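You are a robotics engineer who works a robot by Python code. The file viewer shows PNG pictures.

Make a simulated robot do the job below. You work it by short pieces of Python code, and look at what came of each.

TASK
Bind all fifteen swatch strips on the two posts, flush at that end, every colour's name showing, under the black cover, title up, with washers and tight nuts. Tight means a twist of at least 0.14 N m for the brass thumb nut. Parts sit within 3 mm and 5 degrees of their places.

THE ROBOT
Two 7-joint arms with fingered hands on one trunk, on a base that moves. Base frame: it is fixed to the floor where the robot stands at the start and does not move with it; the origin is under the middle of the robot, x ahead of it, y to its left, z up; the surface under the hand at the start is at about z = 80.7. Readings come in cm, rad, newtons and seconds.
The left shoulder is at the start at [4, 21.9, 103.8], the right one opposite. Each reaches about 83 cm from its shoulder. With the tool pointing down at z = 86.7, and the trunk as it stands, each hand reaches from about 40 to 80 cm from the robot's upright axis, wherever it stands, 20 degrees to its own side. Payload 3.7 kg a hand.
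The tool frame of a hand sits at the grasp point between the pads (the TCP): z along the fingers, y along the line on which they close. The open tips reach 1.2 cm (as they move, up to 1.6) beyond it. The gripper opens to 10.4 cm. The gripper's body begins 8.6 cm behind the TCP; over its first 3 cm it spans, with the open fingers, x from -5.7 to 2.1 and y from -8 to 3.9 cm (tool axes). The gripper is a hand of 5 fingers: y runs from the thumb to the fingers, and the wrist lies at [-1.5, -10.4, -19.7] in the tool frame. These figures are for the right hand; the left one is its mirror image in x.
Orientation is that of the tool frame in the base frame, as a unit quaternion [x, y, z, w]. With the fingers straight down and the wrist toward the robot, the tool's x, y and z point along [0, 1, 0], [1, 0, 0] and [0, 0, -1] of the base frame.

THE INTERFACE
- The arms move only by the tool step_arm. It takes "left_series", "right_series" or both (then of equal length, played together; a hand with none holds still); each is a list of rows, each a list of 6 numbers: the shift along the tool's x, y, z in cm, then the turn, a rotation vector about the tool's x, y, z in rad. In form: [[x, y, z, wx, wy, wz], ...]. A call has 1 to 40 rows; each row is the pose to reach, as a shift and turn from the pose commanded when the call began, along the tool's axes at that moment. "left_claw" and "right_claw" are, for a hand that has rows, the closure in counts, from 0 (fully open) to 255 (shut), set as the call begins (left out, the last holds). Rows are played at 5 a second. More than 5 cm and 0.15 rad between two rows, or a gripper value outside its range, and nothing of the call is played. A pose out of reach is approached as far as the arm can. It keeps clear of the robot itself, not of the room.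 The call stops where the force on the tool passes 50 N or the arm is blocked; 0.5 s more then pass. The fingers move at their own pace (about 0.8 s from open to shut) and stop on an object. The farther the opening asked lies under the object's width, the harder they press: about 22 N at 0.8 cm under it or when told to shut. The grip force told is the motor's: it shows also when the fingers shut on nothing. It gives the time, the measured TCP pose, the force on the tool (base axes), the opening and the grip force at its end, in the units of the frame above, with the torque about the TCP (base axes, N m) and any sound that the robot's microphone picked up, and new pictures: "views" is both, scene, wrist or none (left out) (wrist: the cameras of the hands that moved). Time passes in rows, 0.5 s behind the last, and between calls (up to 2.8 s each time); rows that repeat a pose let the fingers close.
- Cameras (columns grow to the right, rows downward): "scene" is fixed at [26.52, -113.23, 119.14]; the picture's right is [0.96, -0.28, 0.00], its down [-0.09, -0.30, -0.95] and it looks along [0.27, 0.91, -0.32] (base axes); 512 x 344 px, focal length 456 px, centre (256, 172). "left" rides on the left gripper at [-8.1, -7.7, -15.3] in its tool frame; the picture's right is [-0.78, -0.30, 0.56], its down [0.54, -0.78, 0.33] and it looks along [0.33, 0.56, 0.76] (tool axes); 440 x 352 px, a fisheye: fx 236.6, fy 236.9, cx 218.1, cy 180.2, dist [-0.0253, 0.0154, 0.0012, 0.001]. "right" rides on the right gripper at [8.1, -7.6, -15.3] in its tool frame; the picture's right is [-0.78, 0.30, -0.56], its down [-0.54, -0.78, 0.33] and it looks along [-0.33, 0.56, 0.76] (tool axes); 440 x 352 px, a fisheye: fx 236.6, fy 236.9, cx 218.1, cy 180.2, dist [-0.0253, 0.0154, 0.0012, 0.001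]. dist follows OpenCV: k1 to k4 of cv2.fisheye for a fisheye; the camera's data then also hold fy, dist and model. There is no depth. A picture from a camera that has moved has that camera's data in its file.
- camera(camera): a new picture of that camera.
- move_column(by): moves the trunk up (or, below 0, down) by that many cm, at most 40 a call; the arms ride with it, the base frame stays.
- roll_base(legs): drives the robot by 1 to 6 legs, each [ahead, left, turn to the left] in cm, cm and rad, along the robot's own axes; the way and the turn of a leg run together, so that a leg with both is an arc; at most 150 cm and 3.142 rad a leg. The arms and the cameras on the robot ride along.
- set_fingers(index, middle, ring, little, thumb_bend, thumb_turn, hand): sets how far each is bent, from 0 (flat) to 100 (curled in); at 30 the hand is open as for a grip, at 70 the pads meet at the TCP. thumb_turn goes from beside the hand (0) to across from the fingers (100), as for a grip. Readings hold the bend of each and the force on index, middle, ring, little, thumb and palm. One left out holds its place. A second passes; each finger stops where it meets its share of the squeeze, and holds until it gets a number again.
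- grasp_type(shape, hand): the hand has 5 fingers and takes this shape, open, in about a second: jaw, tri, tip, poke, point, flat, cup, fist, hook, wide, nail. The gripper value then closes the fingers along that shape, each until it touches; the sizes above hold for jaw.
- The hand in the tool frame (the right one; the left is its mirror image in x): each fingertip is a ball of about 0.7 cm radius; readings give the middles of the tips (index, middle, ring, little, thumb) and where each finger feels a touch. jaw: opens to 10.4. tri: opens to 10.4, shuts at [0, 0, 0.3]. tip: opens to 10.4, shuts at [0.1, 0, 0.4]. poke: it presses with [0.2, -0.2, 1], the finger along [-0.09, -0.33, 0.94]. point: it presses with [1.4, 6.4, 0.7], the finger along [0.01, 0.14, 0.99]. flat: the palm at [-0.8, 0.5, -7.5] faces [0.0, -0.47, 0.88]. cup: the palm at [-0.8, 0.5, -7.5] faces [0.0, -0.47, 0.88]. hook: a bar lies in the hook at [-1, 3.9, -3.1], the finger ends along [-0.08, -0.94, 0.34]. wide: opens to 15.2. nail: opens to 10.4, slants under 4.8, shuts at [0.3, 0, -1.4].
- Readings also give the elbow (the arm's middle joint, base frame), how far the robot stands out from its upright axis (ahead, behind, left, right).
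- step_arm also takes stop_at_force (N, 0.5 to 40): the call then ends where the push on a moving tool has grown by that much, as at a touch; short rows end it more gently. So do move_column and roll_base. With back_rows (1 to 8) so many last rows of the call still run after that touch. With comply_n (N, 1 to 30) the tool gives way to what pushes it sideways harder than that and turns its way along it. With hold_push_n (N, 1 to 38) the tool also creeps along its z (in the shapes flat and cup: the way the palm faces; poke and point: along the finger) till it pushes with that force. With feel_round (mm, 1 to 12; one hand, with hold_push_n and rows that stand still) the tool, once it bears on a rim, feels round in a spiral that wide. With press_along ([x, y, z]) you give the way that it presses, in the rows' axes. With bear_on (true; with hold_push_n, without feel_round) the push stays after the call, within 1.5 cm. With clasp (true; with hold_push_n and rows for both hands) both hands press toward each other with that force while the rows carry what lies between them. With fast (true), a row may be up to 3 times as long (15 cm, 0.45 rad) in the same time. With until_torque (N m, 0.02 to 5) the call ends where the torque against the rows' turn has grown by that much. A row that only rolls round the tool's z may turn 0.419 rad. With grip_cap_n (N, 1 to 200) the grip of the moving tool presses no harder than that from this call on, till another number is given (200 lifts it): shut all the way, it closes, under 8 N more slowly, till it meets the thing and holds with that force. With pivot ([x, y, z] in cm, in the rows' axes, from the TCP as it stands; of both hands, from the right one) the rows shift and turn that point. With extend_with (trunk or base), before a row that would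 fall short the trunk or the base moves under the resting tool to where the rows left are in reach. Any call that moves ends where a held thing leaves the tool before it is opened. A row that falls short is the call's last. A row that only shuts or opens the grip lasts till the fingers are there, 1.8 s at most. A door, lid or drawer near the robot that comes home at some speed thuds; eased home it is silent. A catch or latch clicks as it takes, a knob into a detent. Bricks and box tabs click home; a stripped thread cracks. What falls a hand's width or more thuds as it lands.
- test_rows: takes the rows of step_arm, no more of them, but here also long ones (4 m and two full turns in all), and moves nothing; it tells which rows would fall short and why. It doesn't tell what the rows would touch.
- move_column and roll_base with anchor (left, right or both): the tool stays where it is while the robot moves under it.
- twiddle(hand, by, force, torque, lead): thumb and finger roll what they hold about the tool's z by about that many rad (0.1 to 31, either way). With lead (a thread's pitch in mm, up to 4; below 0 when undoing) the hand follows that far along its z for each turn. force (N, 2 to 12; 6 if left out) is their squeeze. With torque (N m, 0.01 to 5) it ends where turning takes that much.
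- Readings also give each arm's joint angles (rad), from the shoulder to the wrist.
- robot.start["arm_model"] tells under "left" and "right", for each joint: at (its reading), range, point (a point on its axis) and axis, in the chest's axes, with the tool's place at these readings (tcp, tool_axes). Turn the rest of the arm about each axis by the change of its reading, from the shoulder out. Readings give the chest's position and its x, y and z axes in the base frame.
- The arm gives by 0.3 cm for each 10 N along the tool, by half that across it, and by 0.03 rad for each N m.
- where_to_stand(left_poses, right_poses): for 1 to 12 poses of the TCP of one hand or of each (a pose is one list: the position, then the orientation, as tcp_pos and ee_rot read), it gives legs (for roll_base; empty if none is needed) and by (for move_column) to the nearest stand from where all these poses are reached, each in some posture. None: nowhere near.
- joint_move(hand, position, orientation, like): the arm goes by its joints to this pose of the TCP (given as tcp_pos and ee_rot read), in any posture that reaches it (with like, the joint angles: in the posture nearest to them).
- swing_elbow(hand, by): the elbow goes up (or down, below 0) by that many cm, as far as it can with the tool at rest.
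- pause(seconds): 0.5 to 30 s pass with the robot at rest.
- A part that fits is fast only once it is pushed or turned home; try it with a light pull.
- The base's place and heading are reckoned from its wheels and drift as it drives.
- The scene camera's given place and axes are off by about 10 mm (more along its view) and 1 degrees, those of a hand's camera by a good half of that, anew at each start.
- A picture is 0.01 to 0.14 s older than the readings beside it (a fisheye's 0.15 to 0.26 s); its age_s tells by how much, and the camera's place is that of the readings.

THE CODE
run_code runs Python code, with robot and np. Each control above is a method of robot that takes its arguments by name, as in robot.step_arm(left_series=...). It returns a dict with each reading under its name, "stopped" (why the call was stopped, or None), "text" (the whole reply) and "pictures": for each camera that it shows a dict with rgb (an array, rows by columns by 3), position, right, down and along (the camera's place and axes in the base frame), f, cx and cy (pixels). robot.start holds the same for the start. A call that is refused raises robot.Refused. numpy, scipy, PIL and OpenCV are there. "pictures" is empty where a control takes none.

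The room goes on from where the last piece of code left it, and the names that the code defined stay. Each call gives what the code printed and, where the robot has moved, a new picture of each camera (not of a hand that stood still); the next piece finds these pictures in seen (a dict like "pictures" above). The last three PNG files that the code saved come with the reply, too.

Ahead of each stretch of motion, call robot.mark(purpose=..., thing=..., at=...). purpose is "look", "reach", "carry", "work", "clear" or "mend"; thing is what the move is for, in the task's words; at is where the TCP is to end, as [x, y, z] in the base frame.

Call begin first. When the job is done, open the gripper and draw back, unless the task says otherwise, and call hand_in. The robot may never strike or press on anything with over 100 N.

Request:
begin()

```text
The code runs in /workdir/runs/start0.
t: 0.0
left_tcp_pos: [42.62, -0.11, 105.66]
left_ee_rot: [0.706, 0.708, 0.0, 0.001]
left_force: [-0.5, 0.0, -0.3]
left_torque: [-0.01, 0.02, 0.01]
left_finger_gap: 10.37
left_grasp_force: 0.1
left_shape: jaw
left_bend: [30.0, 30.0, 30.0, 30.0, 30.0, 97.0]
left_finger forces: [0.0, 0.0, 0.0, 0.1, 0.1, 0.0]
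left_fingertips: [[-0.56, 5.77, 0.26], [1.07, 5.93, 0.41], [2.8, 6.02, 0.0], [4.28, 5.7, -1.83], [-0.07, -5.89, 0.24]]
left_joint angles: [1.927, 0.288, -1.225, 1.81, 1.353, -1.881, 1.44]
left_elbow: [33.06, 29.19, 115.08]
right_tcp_pos: [33.6, -36.02, 108.49]
right_ee_rot: [0.707, 0.707, 0.0, 0.0]
right_force: [0.3, 0.2, -0.1]
right_torque: [0.03, -0.01, 0.0]
right_finger_gap: 10.36
right_grasp_force: 0.1
right_shape: jaw
right_bend: [30.0, 30.0, 30.0, 30.0, 30.0, 97.0]
right_finger forces: [0.0, 0.0, 0.0, 0.0, 0.1, 0.0]
right_fingertips: [[0.66, 5.67, 0.25], [-1.08, 5.92, 0.37], [-2.78, 5.9, -0.02], [-4.3, 5.67, -1.95], [-0.05, -5.86, 0.15]]
right_joint angles: [0.417, 1.92, 0.305, 2.068, -1.243, 1.463, -2.569]
right_elbow: [1.25, -51.46, 114.83]
trunk travel left (down, up): [-27.5, 19.6]
robot x, y, heading: [-0.02, 0.02, 0.004]
stands out: [50.2, 41.0, 35.3, 59.3]
chest position: [0.07, -0.28, 103.74]
chest axes: [[1.0, 0.0, -0.0005], [0.0, 1.0, 0.0017], [0.0005, -0.0017, 1.0]]
at 0 s; pictures: scene, right, left
```

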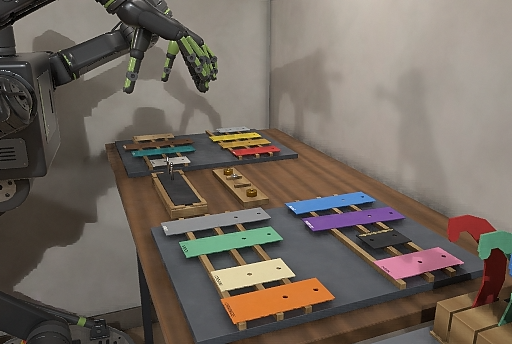

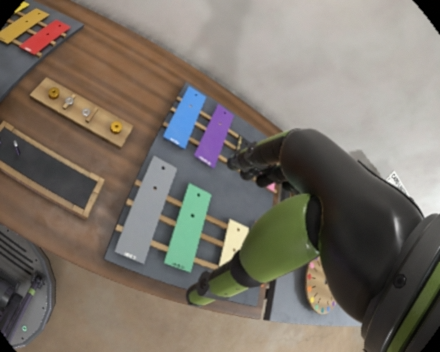

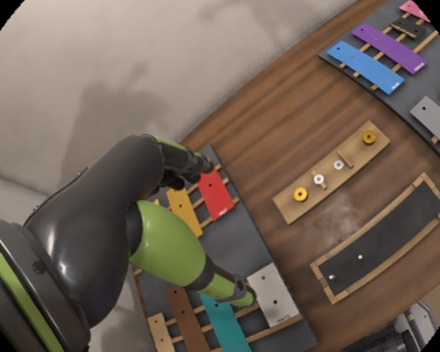

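```python
import numpy as np, cv2, os
from PIL import Image
print(os.getcwd())
S=robot.start
print(S.keys())
for k,v in S['pictures'].items():
    print(k,{a:(b if a!='rgb' else b.shape) for a,b in v.items()})
print(S['arm_model'])
def up(rgb,box=None,s=3,name='a.png'):
    im=Image.fromarray(rgb)
    if box: im=im.crop(box)
    im=im.resize((int(im.width*s),int(im.height*s)),Image.BICUBIC)
    im.save(name)
up(S['pictures']['scene']['rgb'],(90,110,512,344),4,'s.png')
up(S['pictures']['right']['rgb'],None,3,'r.png')
up(S['pictures']['left']['rgb'],None,3,'l.png')
```

```text
/workdir/runs/start0
dict_keys(['stopped', 'text', 't', 'left_tcp_pos', 'left_ee_rot', 'left_force', 'left_torque', 'left_finger_gap', 'left_grasp_force', 'left_shape', 'left_bend', 'left_finger forces', 'left_fingertips', 'left_joint angles', 'left_elbow', 'right_tcp_pos', 'right_ee_rot', 'right_force', 'right_torque', 'right_finger_gap', 'right_grasp_force', 'right_shape', 'right_bend', 'right_finger forces', 'right_fingertips', 'right_joint angles', 'right_elbow', 'trunk travel left (down, up)', 'robot x, y, heading', 'stands out', 'chest position', 'chest axes', 'pictures', 'arm_model'])
scene {'position': array([  26.52, -113.23,  119.14]), 'right': array([ 0.9595, -0.2816,  0.    ]), 'down': array([-0.0892, -0.3038, -0.9485]), 'along': array([ 0.2671,  0.9101, -0.3167]), 'f': 456.4, 'cx': 256.0, 'cy': 172.0, 'age_s': 0.037, 'rgb': (344, 512, 3)}
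right {'position': array([ 25.79, -27.94, 123.79]), 'right': array([ 0.2975, -0.776 ,  0.5561]), 'down': array([-0.7764, -0.5356, -0.3321]), 'along': array([ 0.5556, -0.3328, -0.7619]), 'f': 236.6, 'cx': 218.1, 'cy': 180.2, 'fy': 236.9, 'dist': array([-0.0253,  0.0154,  0.0012,  0.001 ]), 'model': 'fisheye', 'age_s': 0.223, 'rgb': (352, 440, 3)}
left {'position': array([ 34.93,  -8.23, 120.97]), 'right': array([-0.2954, -0.7755, -0.558 ]), 'down': array([-0.7778,  0.5344, -0.331 ]), 'along': array([ 0.5548,  0.3363, -0.761 ]), 'f': 236.6, 'cx': 218.1, 'cy': 180.2, 'fy': 236.9, 'dist': array([-0.0253,  0.0154,  0.0012,  0.001 ]), 'model': 'fisheye', 'age_s': 0.215, 'rgb': (352, 440, 3)}
{'left': {'at': [1.92754, 0.28746, -1.2254, 1.80938, 1.35211, -1.88164, 1.44059], 'range': [[-1.15192, 2.96706], [-0.40143, 2.56563], [-2.56563, 2.56563], [0.03491, 2.51327], [-2.86234, 2.86234], [-2.00713, 2.00713], [-3.00197, 3.00197]], 'point': [[3.95, 15.23, 0.04], [3.95, 22.09, 0.02], [12.5, 24.79, 3.21], [32.71, 29.29, 11.47], [33.72, 20.58, 15.33], [32.04, 1.8, 21.72], [35.35, 1.79, 17.33]], 'axis': [[0.0, -1.0, 0.0017], [-0.3497, 0.0016, 0.9368], [-0.8984, -0.2841, -0.3349], [0.419, -0.3261, -0.8474], [0.0845, 0.9432, -0.3212], [-0.7916, -0.1322, -0.5965], [-0.602, 0.0016, 0.7985]], 'slides': [False, False, False, False, False, False, False], 'tcp': [42.49, 0.26, 2.0], 'tool_axes': [[-0.0009, 1.0, -0.0027], [1.0, 0.0009, 0.0002], [0.0002, -0.0027, -1.0]]}, 'right': {'at': [0.41661, 1.92056, 0.30473, 2.06839, -1.24267, 1.46206, -2.5693], 'range': [[-1.15192, 2.96706], [-0.40143, 2.56563], [-2.56563, 2.56563], [0.03491, 2.51327], [-2.86234, 2.86234], [-2.00713, 2.00713], [-3.00197, 3.00197]], 'point': [[3.95, -14.89, 0.09], [3.95, -21.74, 0.1], [2.63, -30.68, 3.09], [1.06, -51.32, 11.37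], [8.4, -47.81, 16.44], [22.98, -37.07, 24.71], [26.3, -37.08, 20.32]], 'axis': [[0.0, -1.0, 0.0017], [-0.9143, -0.0007, -0.4051], [-0.1388, -0.9389, 0.3149], [-0.6373, 0.3281, 0.6973], [0.7323, 0.5394, 0.4155], [-0.4324, 0.8398, -0.3283], [0.6024, -0.0018, -0.7982]], 'slides': [False, False, False, False, False, False, False], 'tcp': [33.44, -35.62, 4.99], 'tool_axes': [[-0.0001, 1.0, -0.0024], [1.0, 0.0001, 0.0008], [0.0008, -0.0024, -1.0]]}}
at 0 s; pictures: s.png, r.png, l.png
```

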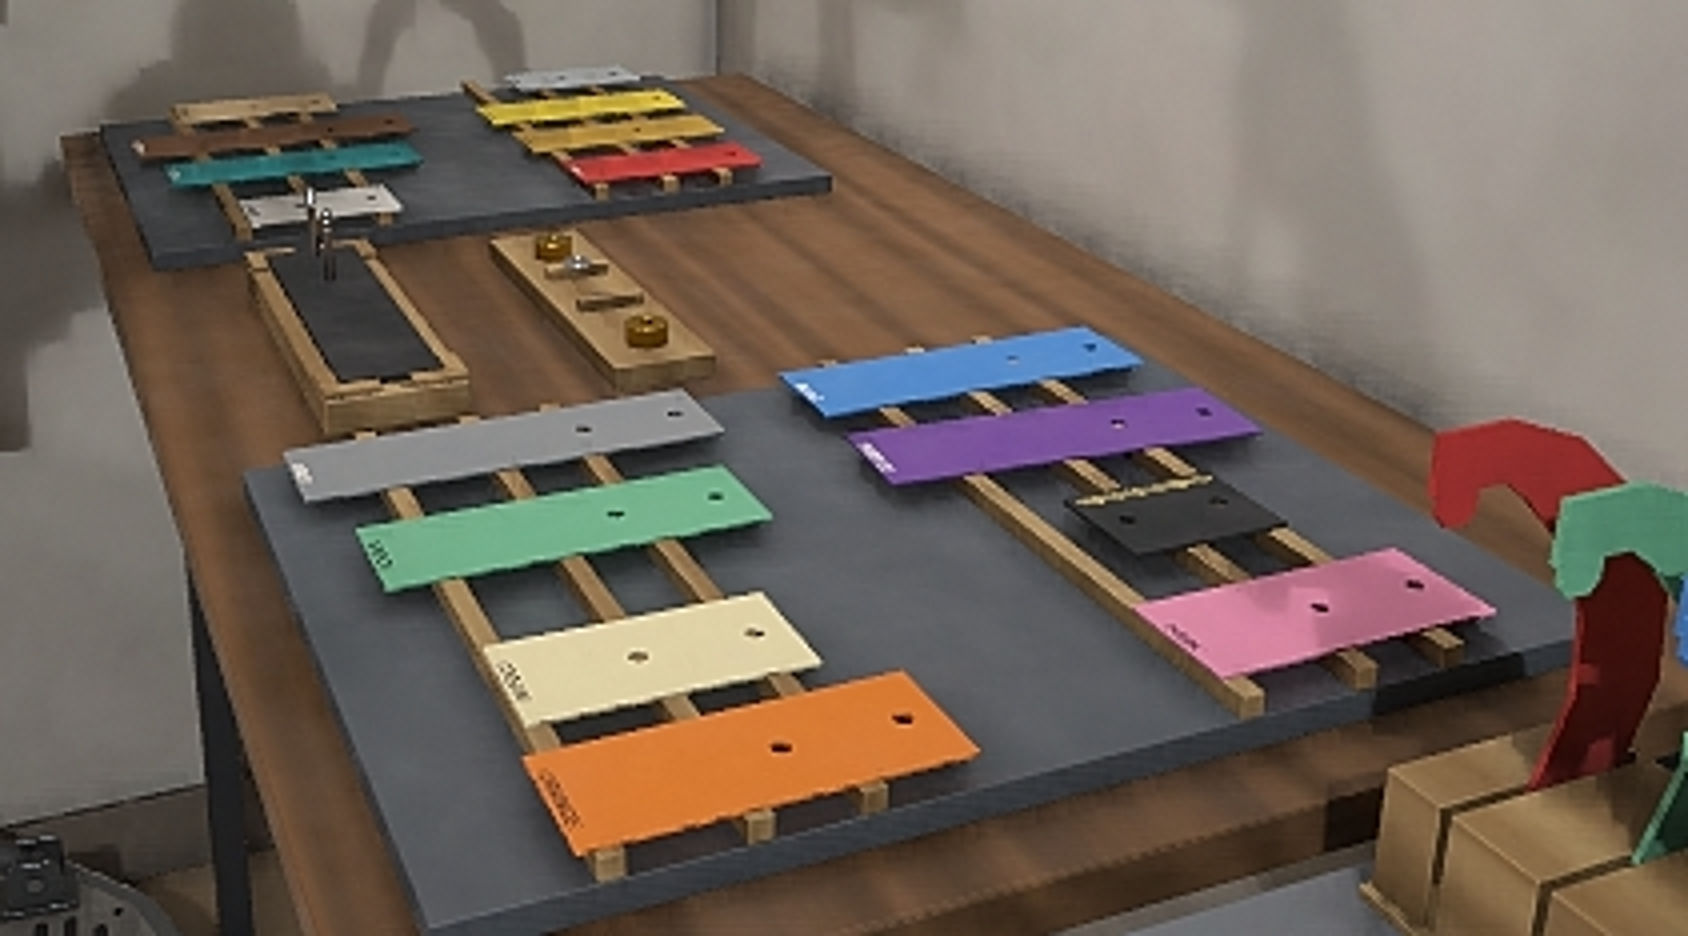

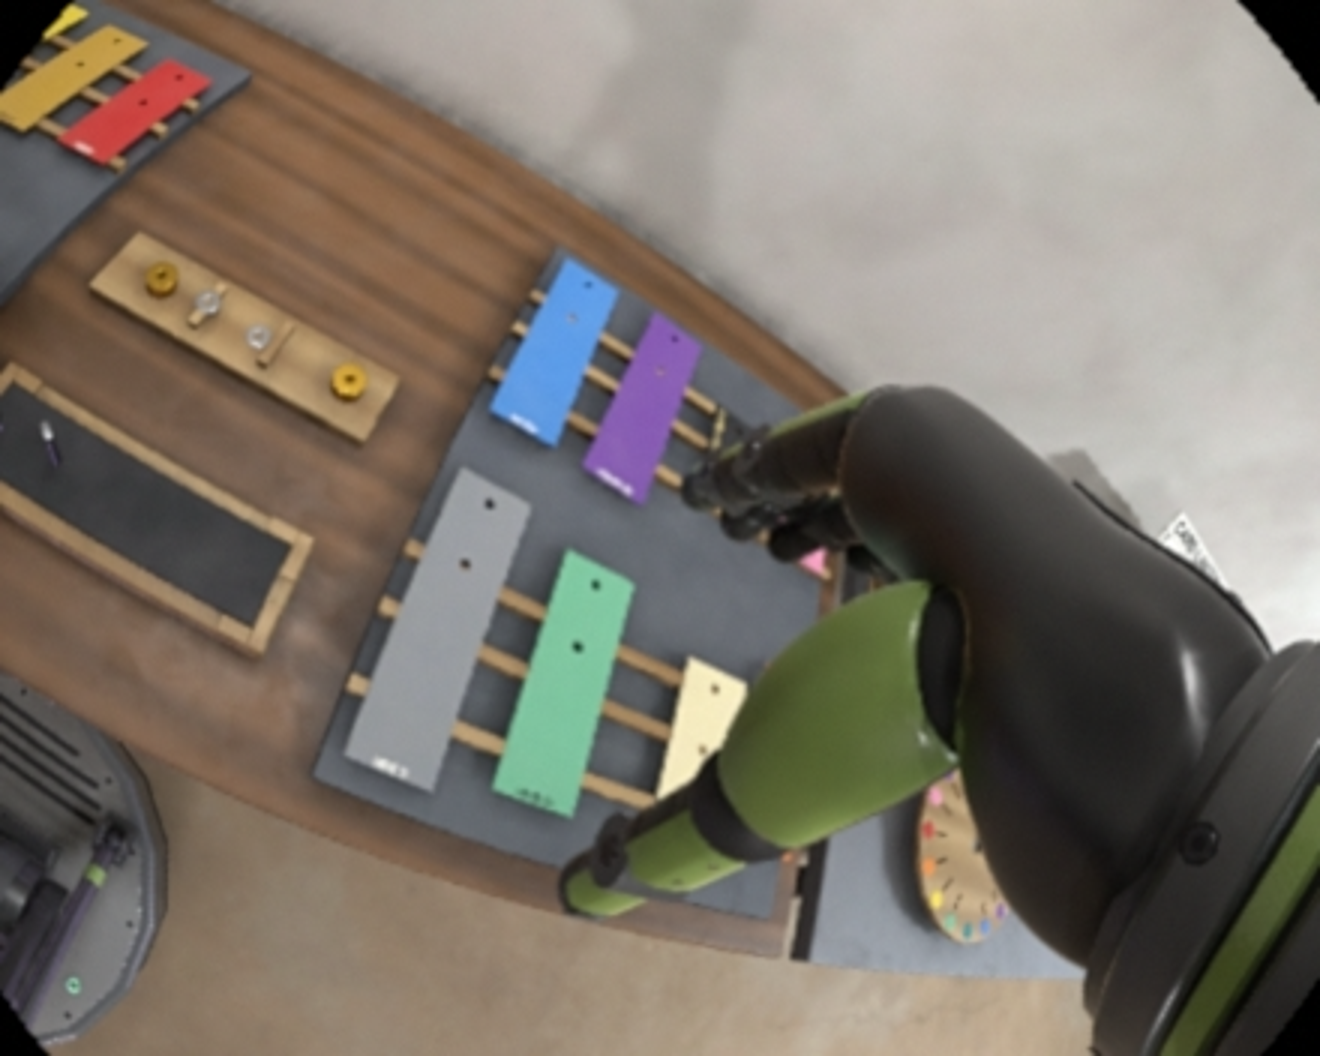

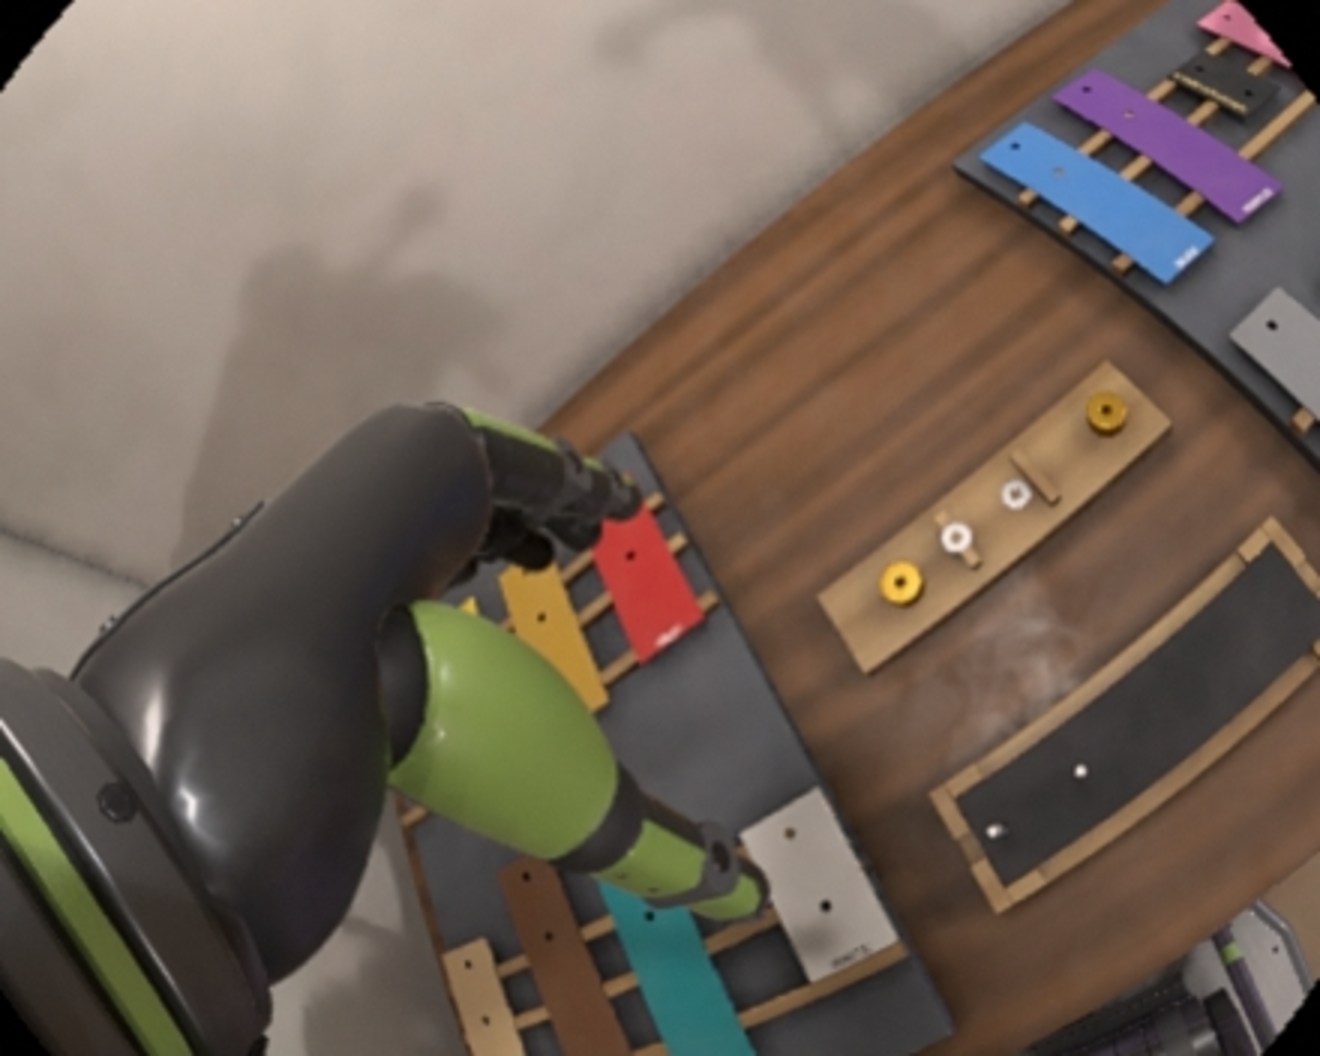

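```python
from scipy.spatial.transform import Rotation as Rot
from scipy.optimize import least_squares
import pickle, copy
def camR(c): return np.array([c['right'],c['down'],c['along']],float)
def proj(c,P):
    P=np.asarray(P,float); q=(P-np.asarray(c['position']))@camR(c).T
    if c.get('model')=='fisheye':
        r=np.hypot(q[...,0],q[...,1]); th=np.arctan2(r,q[...,2]); k=c['dist']
        td=th*(1+k[0]*th**2+k[1]*th**4+k[2]*th**6+k[3]*th**8)
        s=td/np.maximum(r,1e-9)
        return np.stack([c['f']*q[...,0]*s+c['cx'],c['fy']*q[...,1]*s+c['cy']],-1)
    return np.stack([c['f']*q[...,0]/q[...,2]+c['cx'],c['f']*q[...,1]/q[...,2]+c['cy']],-1)
def ray(c,uv):
    uv=np.asarray(uv,float)
    if c.get('model')=='fisheye':
        x=(uv[...,0]-c['cx'])/c['f']; y=(uv[...,1]-c['cy'])/c['fy']; td=np.hypot(x,y); k=c['dist']; th=td.copy()
        for _ in range(12):
            f=th*(1+k[0]*th**2+k[1]*th**4+k[2]*th**6+k[3]*th**8)-td
            df=1+3*k[0]*th**2+5*k[1]*th**4+7*k[2]*th**6+9*k[3]*th**8
            th=th-f/df
        s=np.sin(th)/np.maximum(td,1e-9)
        d=np.stack([x*s,y*s,np.cos(th)],-1)
    else:
        d=np.stack([(uv[...,0]-c['cx'])/c['f'],(uv[...,1]-c['cy'])/c['f'],np.ones_like(uv[...,0])],-1)
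        d=d/np.linalg.norm(d,axis=-1,keepdims=True)
    return d@camR(c)
def onz(c,uv,z):
    d=ray(c,uv); p=np.asarray(c['position'],float)
    t=(z-p[2])/d[...,2]
    return p+d*t[...,None]
def tri(obs):
    A=np.zeros((3,3));b=np.zeros(3)
    for c,uv in obs:
        d=ray(c,uv);M=np.eye(3)-np.outer(d,d);A+=M;b+=M@np.asarray(c['position'])
    P=np.linalg.solve(A,b)
    return P,[np.round(proj(c,P)-np.asarray(uv),1) for c,uv in obs]
def ortho(c,xr,yr,z,s=10,grid=5,name=None,img=None):
    # picture: up = +x, left = +y
    xs=np.arange(xr[1],xr[0],-1/s); ys=np.arange(yr[1],yr[0],-1/s)
    X,Y=np.meshgrid(xs,ys,indexing='ij')
    uv=proj(c,np.stack([X,Y,np.full_like(X,z)],-1)).astype(np.float32)
    o=cv2.remap(c['rgb'] if img is None else img,uv[...,0],uv[...,1],cv2.INTER_CUBIC)
    o=np.ascontiguousarray(o)
    if grid:
        for x in np.arange(np.ceil(xr[0]/grid)*grid,xr[1],grid):
            r=int(round((xr[1]-x)*s)); cv2.line(o,(0,r),(8,r),(255,255,0),1); cv2.putText(o,'%g'%x,(10,r+4),0,0.4,(255,255,0),1)
            for y in np.arange(np.ceil(yr[0]/grid)*grid,yr[1],grid):
                cc=int(round((yr[1]-y)*s)); cv2.drawMarker(o,(cc,r),(0,255,255),cv2.MARKER_CROSS,5,1)
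        for y in np.arange(np.ceil(yr[0]/grid)*grid,yr[1],grid):
            cc=int(round((yr[1]-y)*s)); cv2.putText(o,'%g'%y,(cc-10,12),0,0.4,(255,255,0),1)
    if name: Image.fromarray(o).save(name)
    return o
P0=S['pictures']
for k in P0: ortho(P0[k],(25,85),(-70,70),83,s=12,name='o_%s.png'%k)
sc,rc,lc=P0['scene'],P0['right'],P0['left']
def S4(u,v): return (90+(u+.5)/4-.5,110+(v+.5)/4-.5)
def T3(u,v): return ((u+.5)/3-.5,(v+.5)/3-.5)
pts={'nutR':[(sc,S4(646,322)),(rc,T3(349,379)),(lc,T3(1106,409))],
'nutL':[(sc,S4(553,240)),(rc,T3(160,276)),(lc,T3(900,582))],
'wash1':[(sc,S4(577,262)),(rc,T3(207,302)),(lc,T3(956,537))],
'wash2':[(rc,T3(258,336)),(lc,T3(1016,494))],
'post2':[(sc,S4(327,212)),(rc,T3(45,426)),(lc,T3(1080,771))],
'post1':[(sc,S4(310,188)),(lc,T3(993,831))],
'blueh1':[(sc,S4(1090,347)),(rc,T3(588,285)),(lc,T3(1015,146))],
'blueh2':[(sc,S4(1012,359)),(rc,T3(572,318)),(lc,T3(1059,172))],
'greyh1':[(sc,S4(674,413)),(rc,T3(489,504)),(lc,T3(1272,325))],
'greyh2':[(sc,S4(583,429)),(rc,T3(465,564))],
'purph1':[(sc,S4(1203,412)),(rc,T3(674,339)),(lc,T3(1087,90))],
'redh2':[(rc,T3(143,102)),(lc,T3(630,555))],
}
for k,o in pts.items(): print(k,*tri(o))
```

```text
nutR [ 52.36819135 -20.79094378  82.80236837] [array([-0.6,  0. ]), array([0.7, 0.3]), array([-0.8,  0. ])]
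nutL [50.65397648 -4.6491002  82.67450422] [array([-0.9,  0.2]), array([ 1.1, -0.2]), array([-0.8,  0.2])]
wash1 [51.21883938 -8.83027278 82.4993302 ] [array([-0.9,  0.2]), array([ 1. , -0.1]), array([-0.7,  0. ])]
wash2 [ 51.39229743 -13.33936982  82.20972723] [array([ 0.1, -0. ]), array([-0. ,  0.2])]
post2 [36.10914669 -8.5480705  87.03528214] [array([-1.1,  0.1]), array([ 0.9, -0.2]), array([-0.8, -0.5])]
post1 [35.68590398 -3.86213091 87.2096274 ] [array([-0.7,  0.1]), array([-0.3, -1.1])]
blueh1 [ 74.46256305 -31.20072843  82.7683637 ] [array([-0.5,  0.1]), array([0.5, 0.5]), array([-0.8, -0.1])]
blueh2 [ 69.63597457 -31.62897566  82.81710691] [array([-0.3, -0.1]), array([0.3, 0.6]), array([-0.7, -0.2])]
greyh1 [ 50.26041533 -33.56183052  82.88373278] [array([-0.4, -0.1]), array([0.2, 0.6]), array([-0.7, -0.3])]
greyh2 [ 45.6255142  -33.98976135  82.77629159] [array([ 0.1, -0.1]), array([-0.1,  0.1])]
purph1 [ 75.60547469 -40.54519498  82.7424184 ] [array([-0.5, -0.1]), array([0.2, 0.9]), array([-1. , -0.4])]
redh2 [62.79636192 10.82684645 82.97479828] [array([ 0.5, -0.2]), array([0. , 0.6])]
at 0 s; pictures: o_scene.png, o_right.png, o_left.png
```

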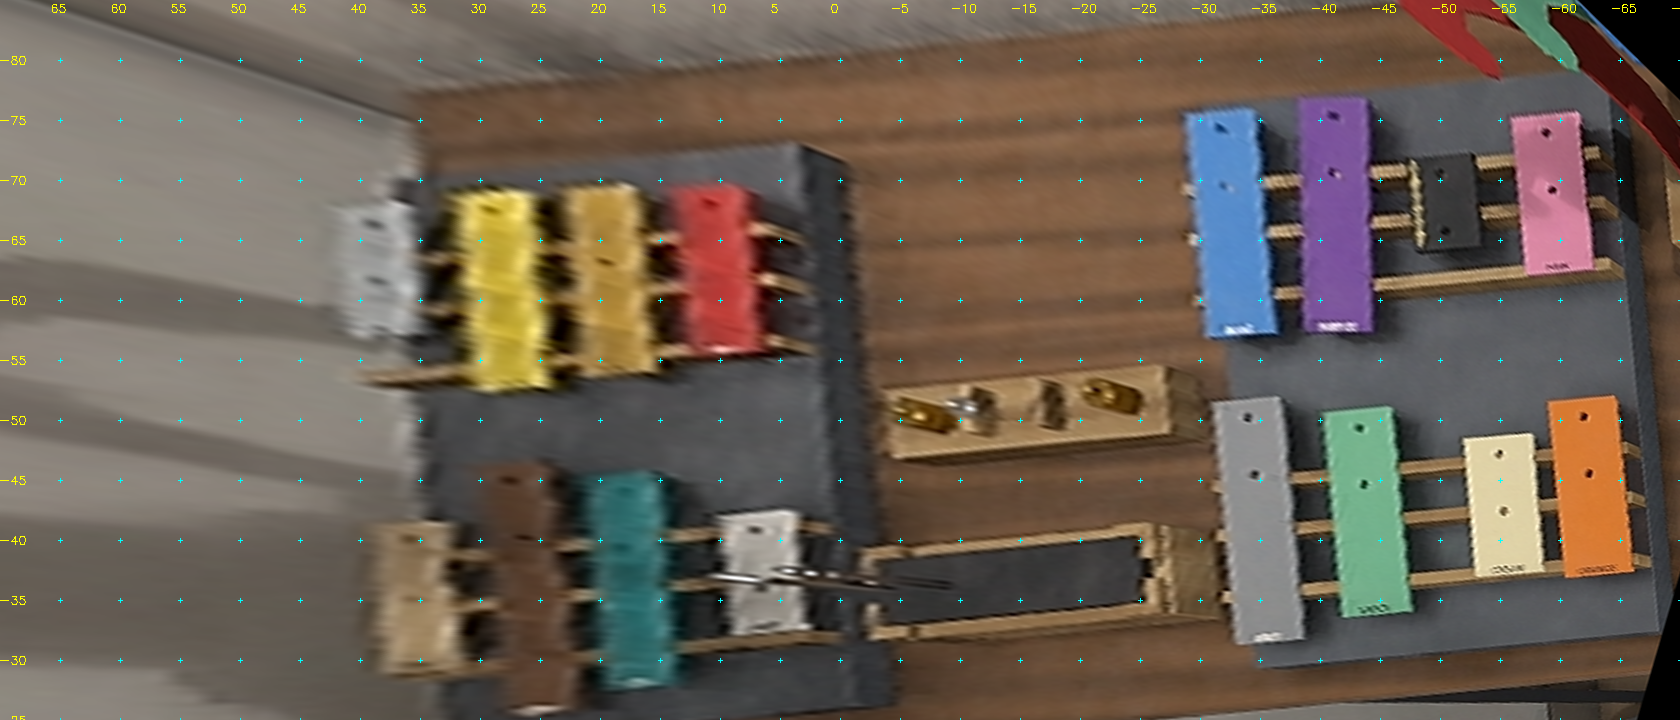

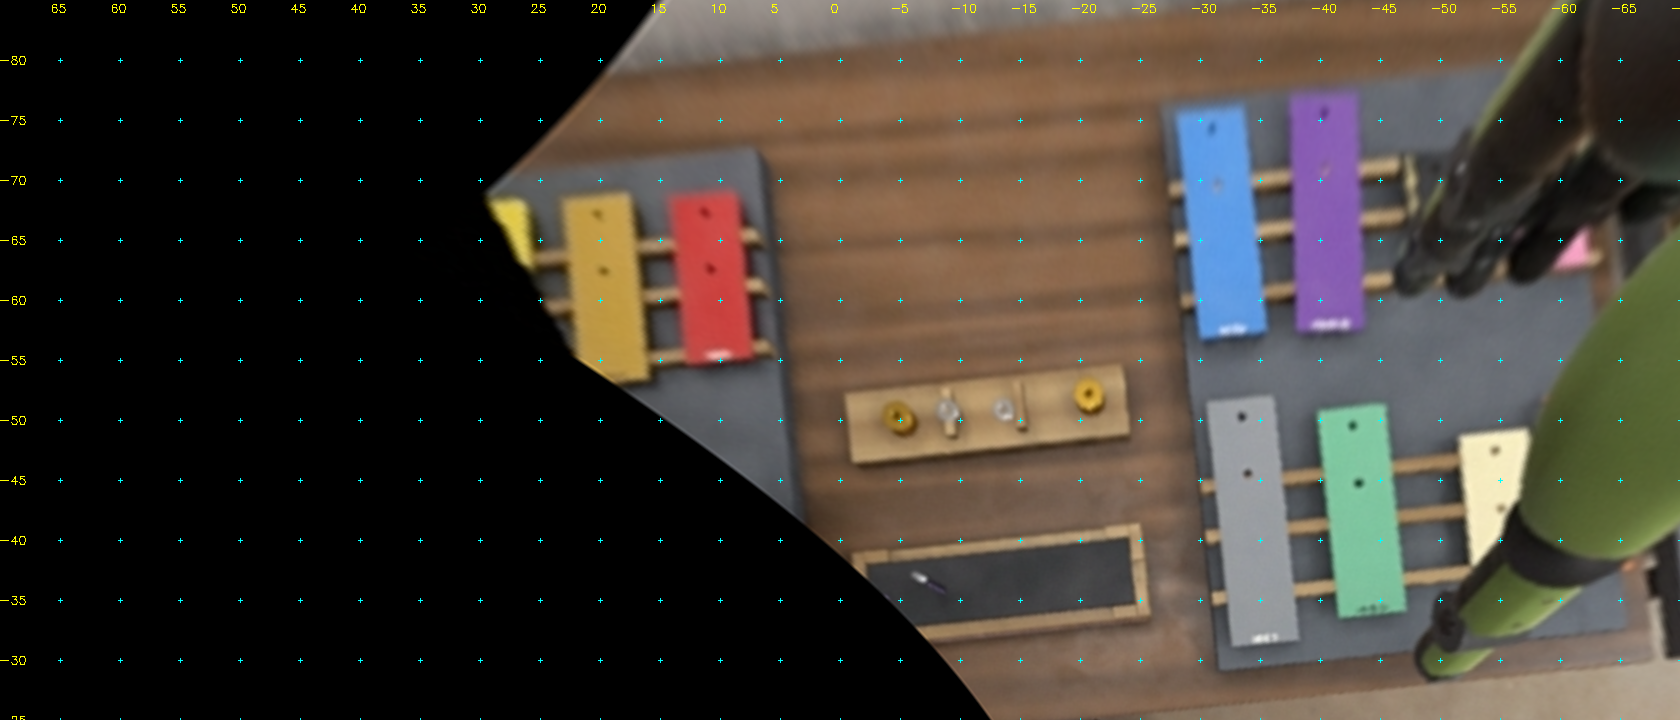

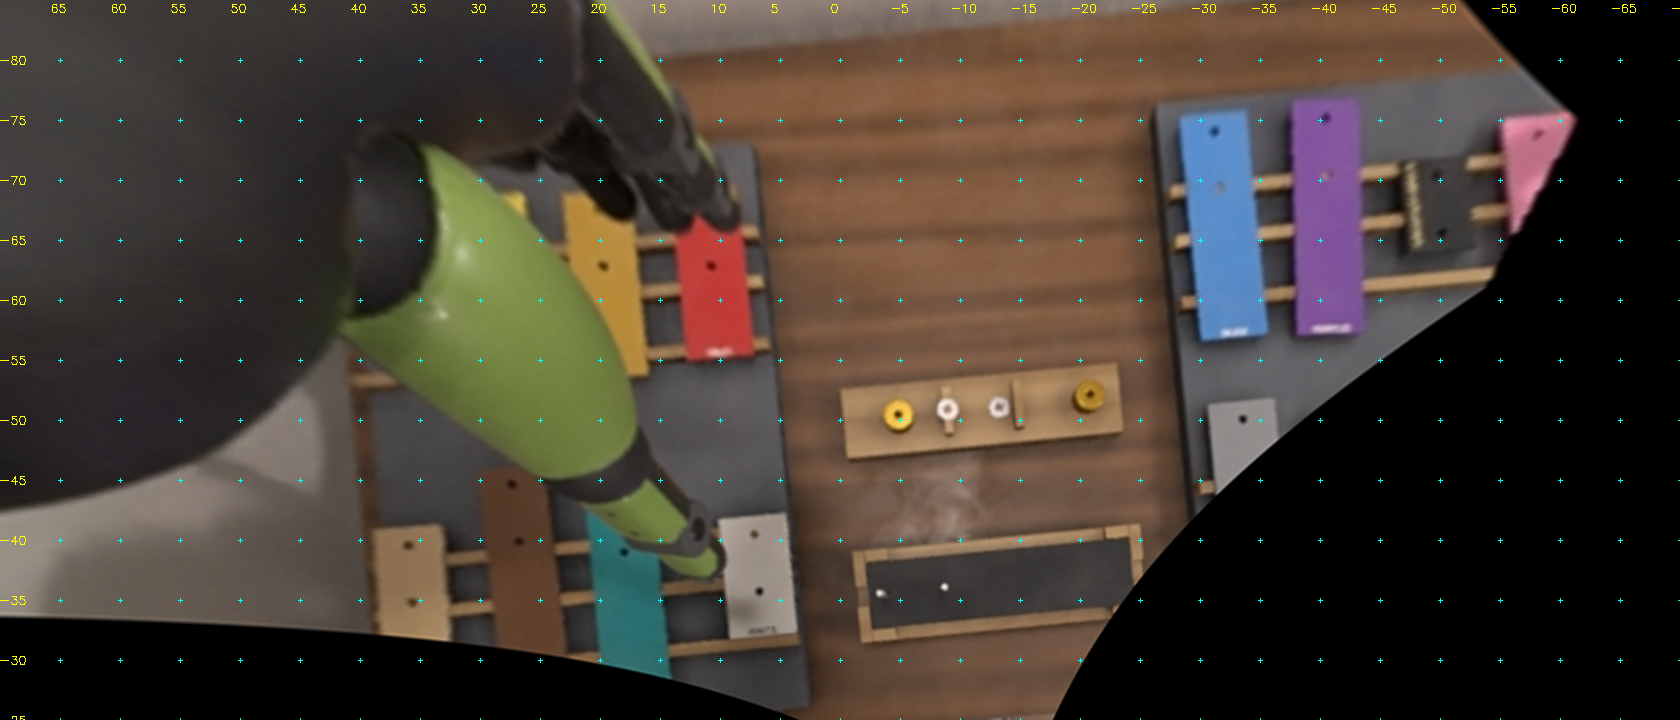

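```python
def snap(name,n=6):
    ims=[];c=None
    for i in range(n):
        r=robot.camera(camera=name); c=r['pictures'][name]; ims.append(c['rgb'].astype(np.float32))
    c=dict(c); c['rgb']=np.clip(np.mean(ims,0)+.5,0,255).astype(np.uint8); c['sd']=float(np.std(ims,0).mean()); c['r']={k:v for k,v in r.items() if k!='pictures'}
    return c
A0={k:snap(k,8) for k in ['scene','left','right']}
print({k:v['sd'] for k,v in A0.items()}); print(A0['left']['r'])
up(A0['scene']['rgb'],(145,145,275,225),12,'s.png')
up(A0['right']['rgb'],(0,70,140,220),9,'r.png')
up(A0['scene']['rgb'],(110,120,305,175),9,'l.png')
```

```text
{'scene': 0.6899435520172119, 'left': 4.981682777404785, 'right': 4.893633842468262}
{'stopped': None, 'text': 'taken', 'taken': ''}
at 0 s; pictures: s.png, r.png, l.png
```

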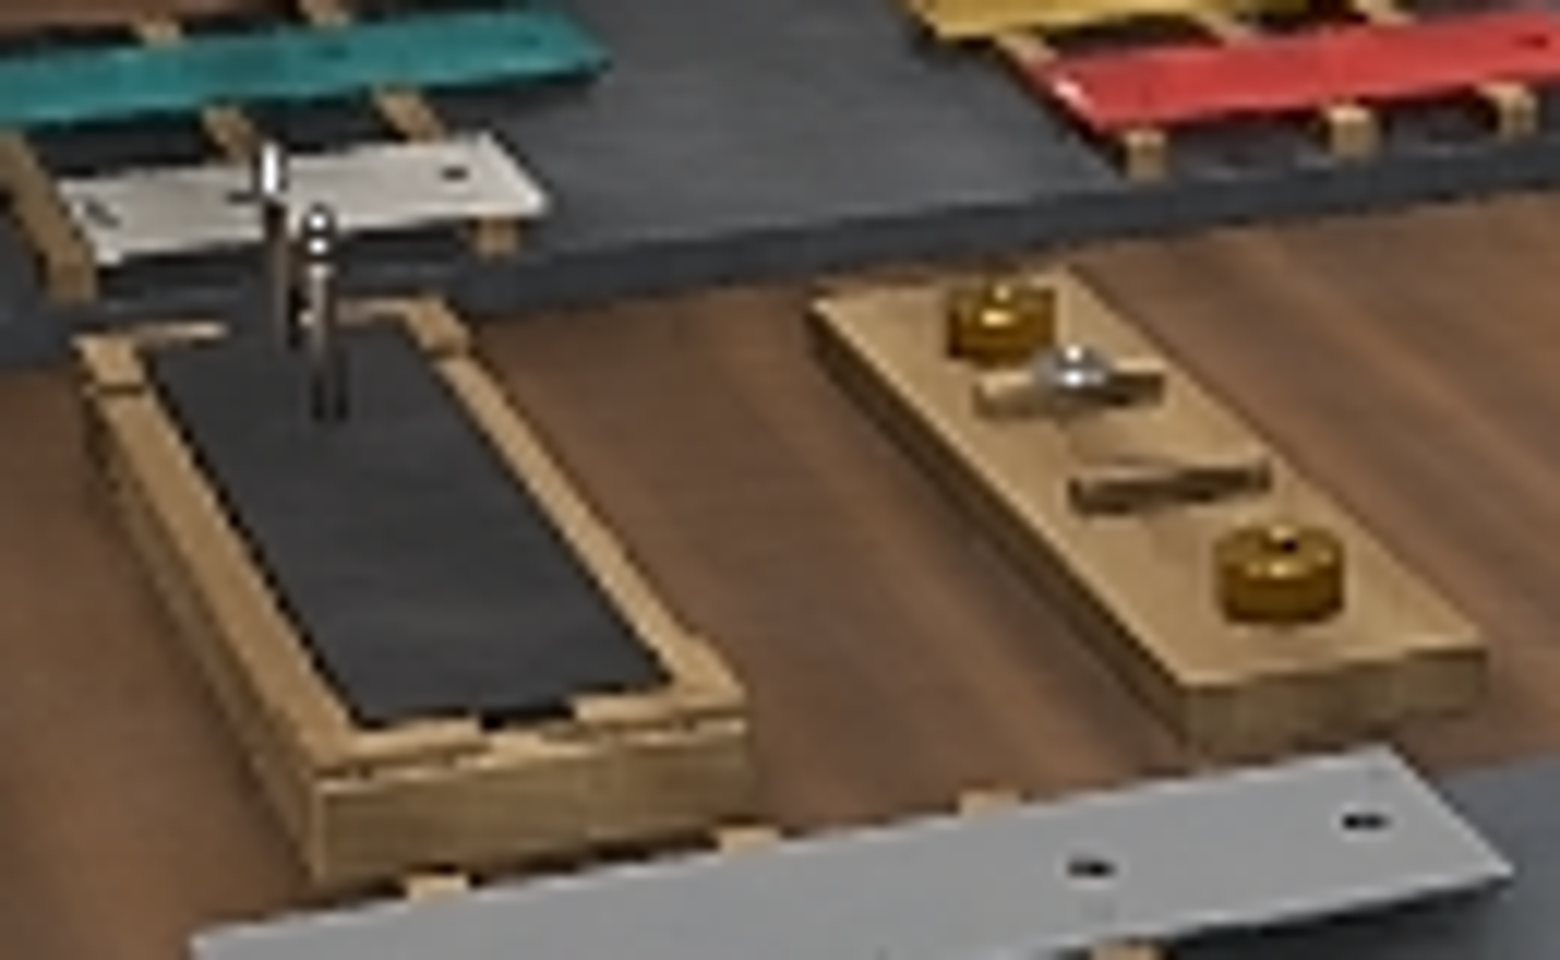

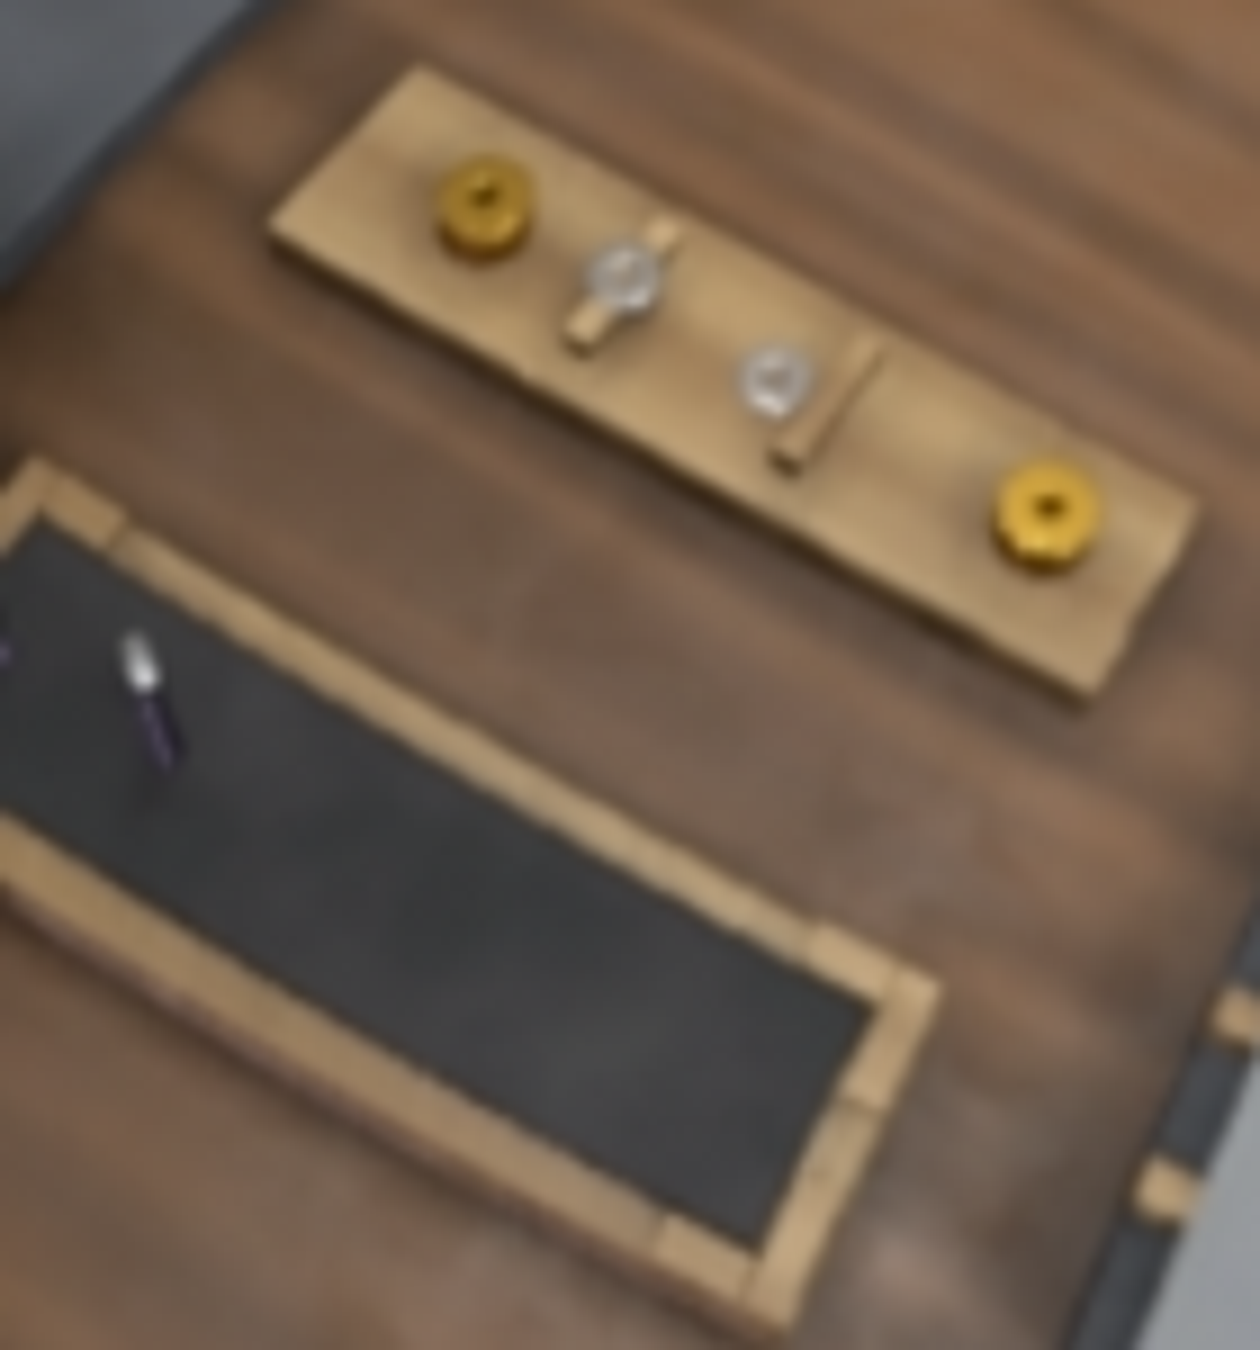

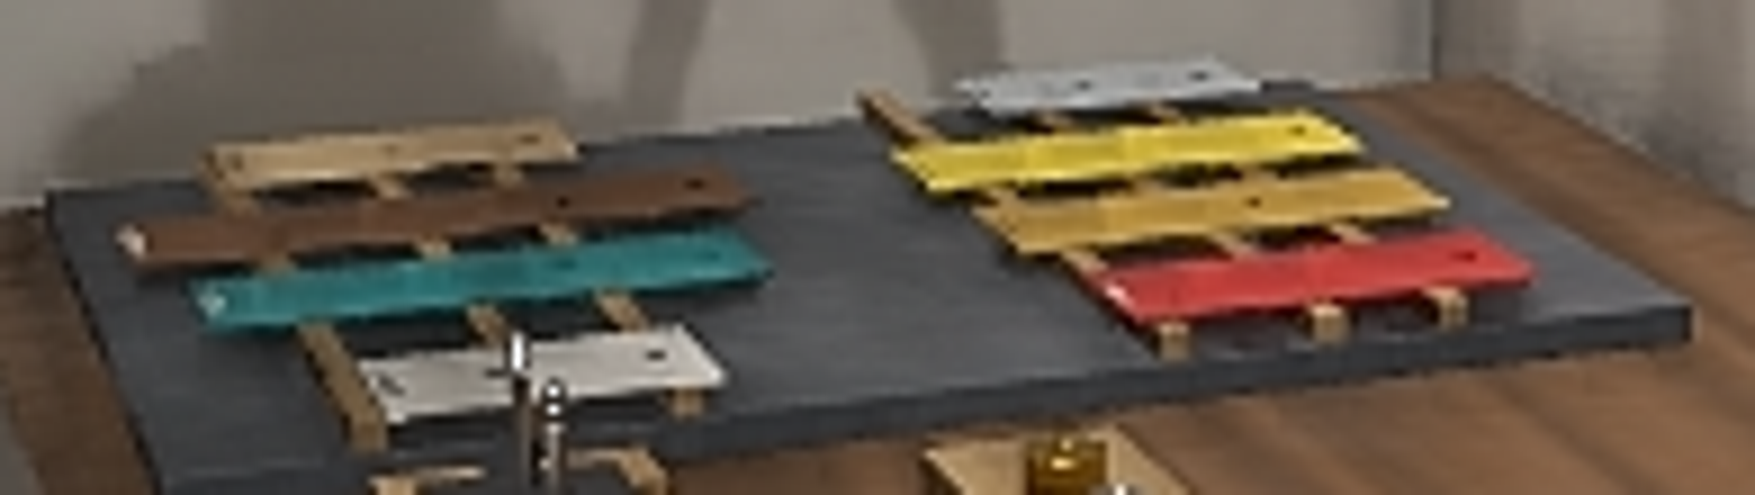

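```python
AM=S['arm_model']
def fk(h,q,full=False):
    m=AM[h]; R=np.eye(3); t=np.zeros(3); pts=[];axs=[]
    for i in range(7):
        a=np.array(m['axis'][i]);a=a/np.linalg.norm(a); p=np.array(m['point'][i])
        pts.append(R@p+t); axs.append(R@a)
        Ri=Rot.from_rotvec(a*(q[i]-m['at'][i])).as_matrix()
        t=R@(p-Ri@p)+t; R=R@Ri
    P=R@np.array(m['tcp'])+t; Rt=R@np.array(m['tool_axes']).T
    return (P,Rt,np.array(pts),np.array(axs)) if full else (P,Rt)
def Rdown(psi):
    # tool y at heading psi, z down
    y=np.array([np.cos(psi),np.sin(psi),0]); z=np.array([0,0,-1.]); x=np.cross(y,z)
    return np.stack([x,y,z],1)
print(Rdown(0))
def ik(h,P,R,q0,it=60):
    m=AM[h]; lo,hi=np.array(m['range']).T; lo=lo+.06;hi=hi-.06; q=np.clip(np.array(q0,float),lo,hi)
    for _ in range(it):
        p,r,pts,axs=fk(h,q,True)
        e=np.r_[(P-p)/30,Rot.from_matrix(R@r.T).as_rotvec()]
        if np.linalg.norm(e)<1e-3: return q,0
        J=np.r_[np.cross(axs,p-pts).T/30,axs.T]
        dq=J.T@np.linalg.solve(J@J.T+1e-3*np.eye(6),e)
        fr=~(((q<=lo)&(dq<0))|((q>=hi)&(dq>0)))
        J=J*fr; dq=J.T@np.linalg.solve(J@J.T+1e-3*np.eye(6),e)
        n=np.abs(dq).max()
        if n>.4: dq*=.4/n
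        q=np.clip(q+dq,lo,hi)
    return q,np.linalg.norm(e)
items={'brown':(38,26.5),'grey':(43,-34.3),'purple':(68,-40.5),'blue':(67,-31.8),'teal':(37,17.8),'green':(43,-43.4),'yellow':(61,28),'gold':(61,19.6),'orange':(44,-62.5),'red':(61,10.4),'pink':(67.5,-59),'tan':(34,35.4),'cream':(42,-55),'silver':(61,38),'white':(35.5,6.7),'cover':(67,-50)}
def quat(R): return Rot.from_matrix(R).as_quat()
def pose(p,psi): return [float(x) for x in p]+[float(x) for x in quat(Rdown(psi))]
th0=0.075
for h in ['left','right']:
    print(h,'jig',robot.where_to_stand(**{h+'_poses':[pose((36.2,-10,84),th0),pose((36.2,-10,90),th0)]})['text'])
for k,v in items.items():
    for h in ['left','right']:
        if h=='left' and v[1]<0: continue
        r=robot.where_to_stand(**{h+'_poses':[pose((36.2,-10,84),th0),pose((36.2,-10,90),th0),pose((*v,83),th0-np.pi/2),pose((*v,88),th0-np.pi/2)]})
        print(k,h,r['text'].replace('\n',' '))
```

```text
[[-0.  1.  0.]
 [ 1.  0.  0.]
 [ 0.  0. -1.]]
left jig legs: []
by: 0.0
right jig legs: []
by: 0.0
brown left legs: [] by: 0.0
brown right legs: [[-7.5, 15.0, 0.0], [0.0, 0.0, 1.047]] by: 0.0
grey right legs: [] by: 0.0
purple right legs: [[7.5, -15.0, 0.0], [0.0, 0.0, 0.262]] by: 0.0
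blue right legs: [[7.5, -15.0, 0.0], [0.0, 0.0, 0.262]] by: 0.0
teal left legs: [] by: 0.0
teal right legs: [[-7.5, 15.0, 0.0], [0.0, 0.0, 0.262]] by: 10.0
green right legs: [] by: 0.0
yellow left legs: [[7.5, 0.0, 0.0], [0.0, 0.0, -0.262]] by: 0.0
yellow right legs: [[0.0, 7.5, 0.0], [0.0, 0.0, 1.571]] by: 0.0
gold left legs: [[7.5, 0.0, 0.0], [0.0, 0.0, -0.262]] by: 0.0
gold right legs: [[0.0, 15.0, 0.0], [0.0, 0.0, 1.047]] by: -10.0
orange right legs: [] by: 0.0
red left legs: [[7.5, 0.0, 0.0], [0.0, 0.0, -0.262]] by: 0.0
red right legs: [[-7.5, 15.0, 0.0], [0.0, 0.0, 1.047]] by: 0.0
pink right legs: [[7.5, -22.5, 0.0], [0.0, 0.0, 0.262]] by: 0.0
tan left legs: [] by: 0.0
tan right legs: [[-7.5, 15.0, 0.0], [0.0, 0.0, 1.047]] by: 0.0
cream right legs: [] by: 0.0
silver left legs: [[7.5, 7.5, 0.0], [0.0, 0.0, -0.262]] by: 0.0
silver right legs: [[7.5, 7.5, 0.0], [0.0, 0.0, 1.571]] by: 0.0
white left legs: [] by: 0.0
white right legs: [[-7.5, 7.5, 0.0]] by: 10.0
cover right legs: [[7.5, -15.0, 0.0], [0.0, 0.0, 0.262]] by: 0.0
at 0 s; pictures: scene
```

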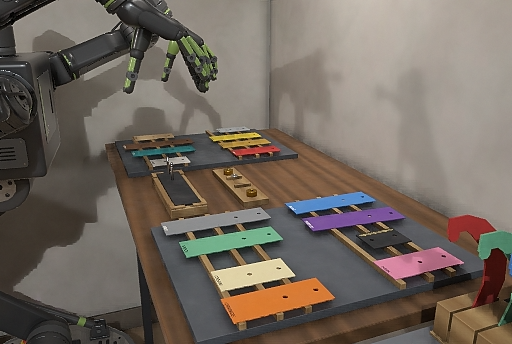

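```python
import time
def tochest(p,psi,b,dz=0):
    c,s=np.cos(b[2]),np.sin(b[2]); d=np.array([p[0]-b[0],p[1]-b[1]])
    return np.array([c*d[0]+s*d[1],-s*d[0]+c*d[1],p[2]-103.74-dz]),psi-b[2]
qs={'left':AM['left']['at'],'right':AM['right']['at']}
print(robot.test_rows(left_series=[[26,-5,20,0,0,1.5]]) )
def simposes(b,dz,lst):
    out=[]
    for p,psi in lst:
        P,ps=tochest(p,psi,b,dz); P[2]+=103.74; out.append(pose(P,ps))
    return out
t=time.time()
pk=th0-np.pi/2
for b in [(3,0,0),(4.5,0,0),(6,0,0),(6,-3,0),(7.5,-3,0),(6,-3,.08),(8,0,0)]:
    for dz in [0,8]:
        res=[]
        for h,k,lst in [('left','jigL',[((36.2,-9,84),th0),((36.2,-9,89),th0)]),('right','jigR',[((36.2,-10,84),th0),((36.2,-10,89),th0)])]+[(('left' if items[k][1]>0 else 'right'),k,[((*items[k],83),pk)]) for k in ['brown','white','tan','yellow','red','silver','grey','blue','purple','cover','pink']]:
            r=robot.where_to_stand(**{h+'_poses':simposes(b,dz,lst)})
            if r['legs'] is None or len(r['legs'])>0: res.append(k+'X')
            elif r['by']!=0: res.append(k+'%+d'%r['by'])
        print(b,dz,res,round(time.time()-t))
```

```text
{'stopped': None, 'text': 'every row is in reach\nleft fingertips at the last pose, as now bent (base frame): [[37.3, 20.2, 85.4], [39.0, 20.2, 85.3], [40.7, 20.2, 85.7], [42.2, 20.6, 87.6], [37.1, 31.9, 85.5]]', 'every row is in reach': '', 'left fingertips at the last pose, as now bent (base frame)': [[37.3, 20.2, 85.4], [39.0, 20.2, 85.3], [40.7, 20.2, 85.7], [42.2, 20.6, 87.6], [37.1, 31.9, 85.5]], 'pictures': {}}
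(3, 0, 0) 0 ['jigR-10', 'yellowX', 'redX', 'silverX', 'blueX', 'purpleX', 'coverX', 'pinkX'] 4
(3, 0, 0) 8 ['jigR+10', 'yellowX', 'redX', 'silverX', 'blueX', 'purpleX', 'coverX', 'pinkX'] 9
(4.5, 0, 0) 0 ['jigRX', 'yellowX', 'redX', 'silverX', 'blueX', 'purpleX', 'coverX', 'pinkX'] 13
(4.5, 0, 0) 8 ['jigR+10', 'yellowX', 'redX', 'silverX', 'blueX', 'purpleX', 'coverX', 'pinkX'] 18
(6, 0, 0) 0 ['jigRX', 'yellowX', 'redX', 'silverX', 'blueX', 'purpleX', 'coverX', 'pinkX'] 22
(6, 0, 0) 8 ['jigR+10', 'yellowX', 'redX', 'silverX', 'blueX', 'purpleX', 'coverX', 'pinkX'] 26
(6, -3, 0) 0 ['jigRX', 'yellowX', 'redX', 'silverX', 'blueX', 'purpleX', 'coverX', 'pinkX'] 30
(6, -3, 0) 8 ['jigR+10', 'yellowX', 'redX', 'silverX', 'blueX', 'purpleX', 'coverX', 'pinkX'] 35
(7.5, -3, 0) 0 ['jigRX', 'yellowX', 'redX', 'silverX', 'blueX', 'purpleX', 'coverX', 'pinkX'] 39
(7.5, -3, 0) 8 ['jigR+10', 'yellowX', 'redX', 'silverX', 'blueX', 'purpleX', 'coverX', 'pinkX'] 43
(6, -3, 0.08) 0 ['jigRX', 'yellowX', 'redX', 'silverX', 'blueX', 'purpleX', 'coverX', 'pinkX'] 47
(6, -3, 0.08) 8 ['jigR+10', 'yellowX', 'redX', 'silverX', 'blueX', 'purpleX', 'coverX', 'pinkX'] 51
(8, 0, 0) 0 ['jigR-20', 'yellowX', 'redX', 'silverX', 'blueX', 'purpleX', 'coverX', 'pinkX'] 55
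(8, 0, 0) 8 ['jigRX', 'yellowX', 'redX', 'silverX', 'blueX', 'purpleX', 'coverX', 'pinkX'] 58
at 0 s; pictures: scene
```

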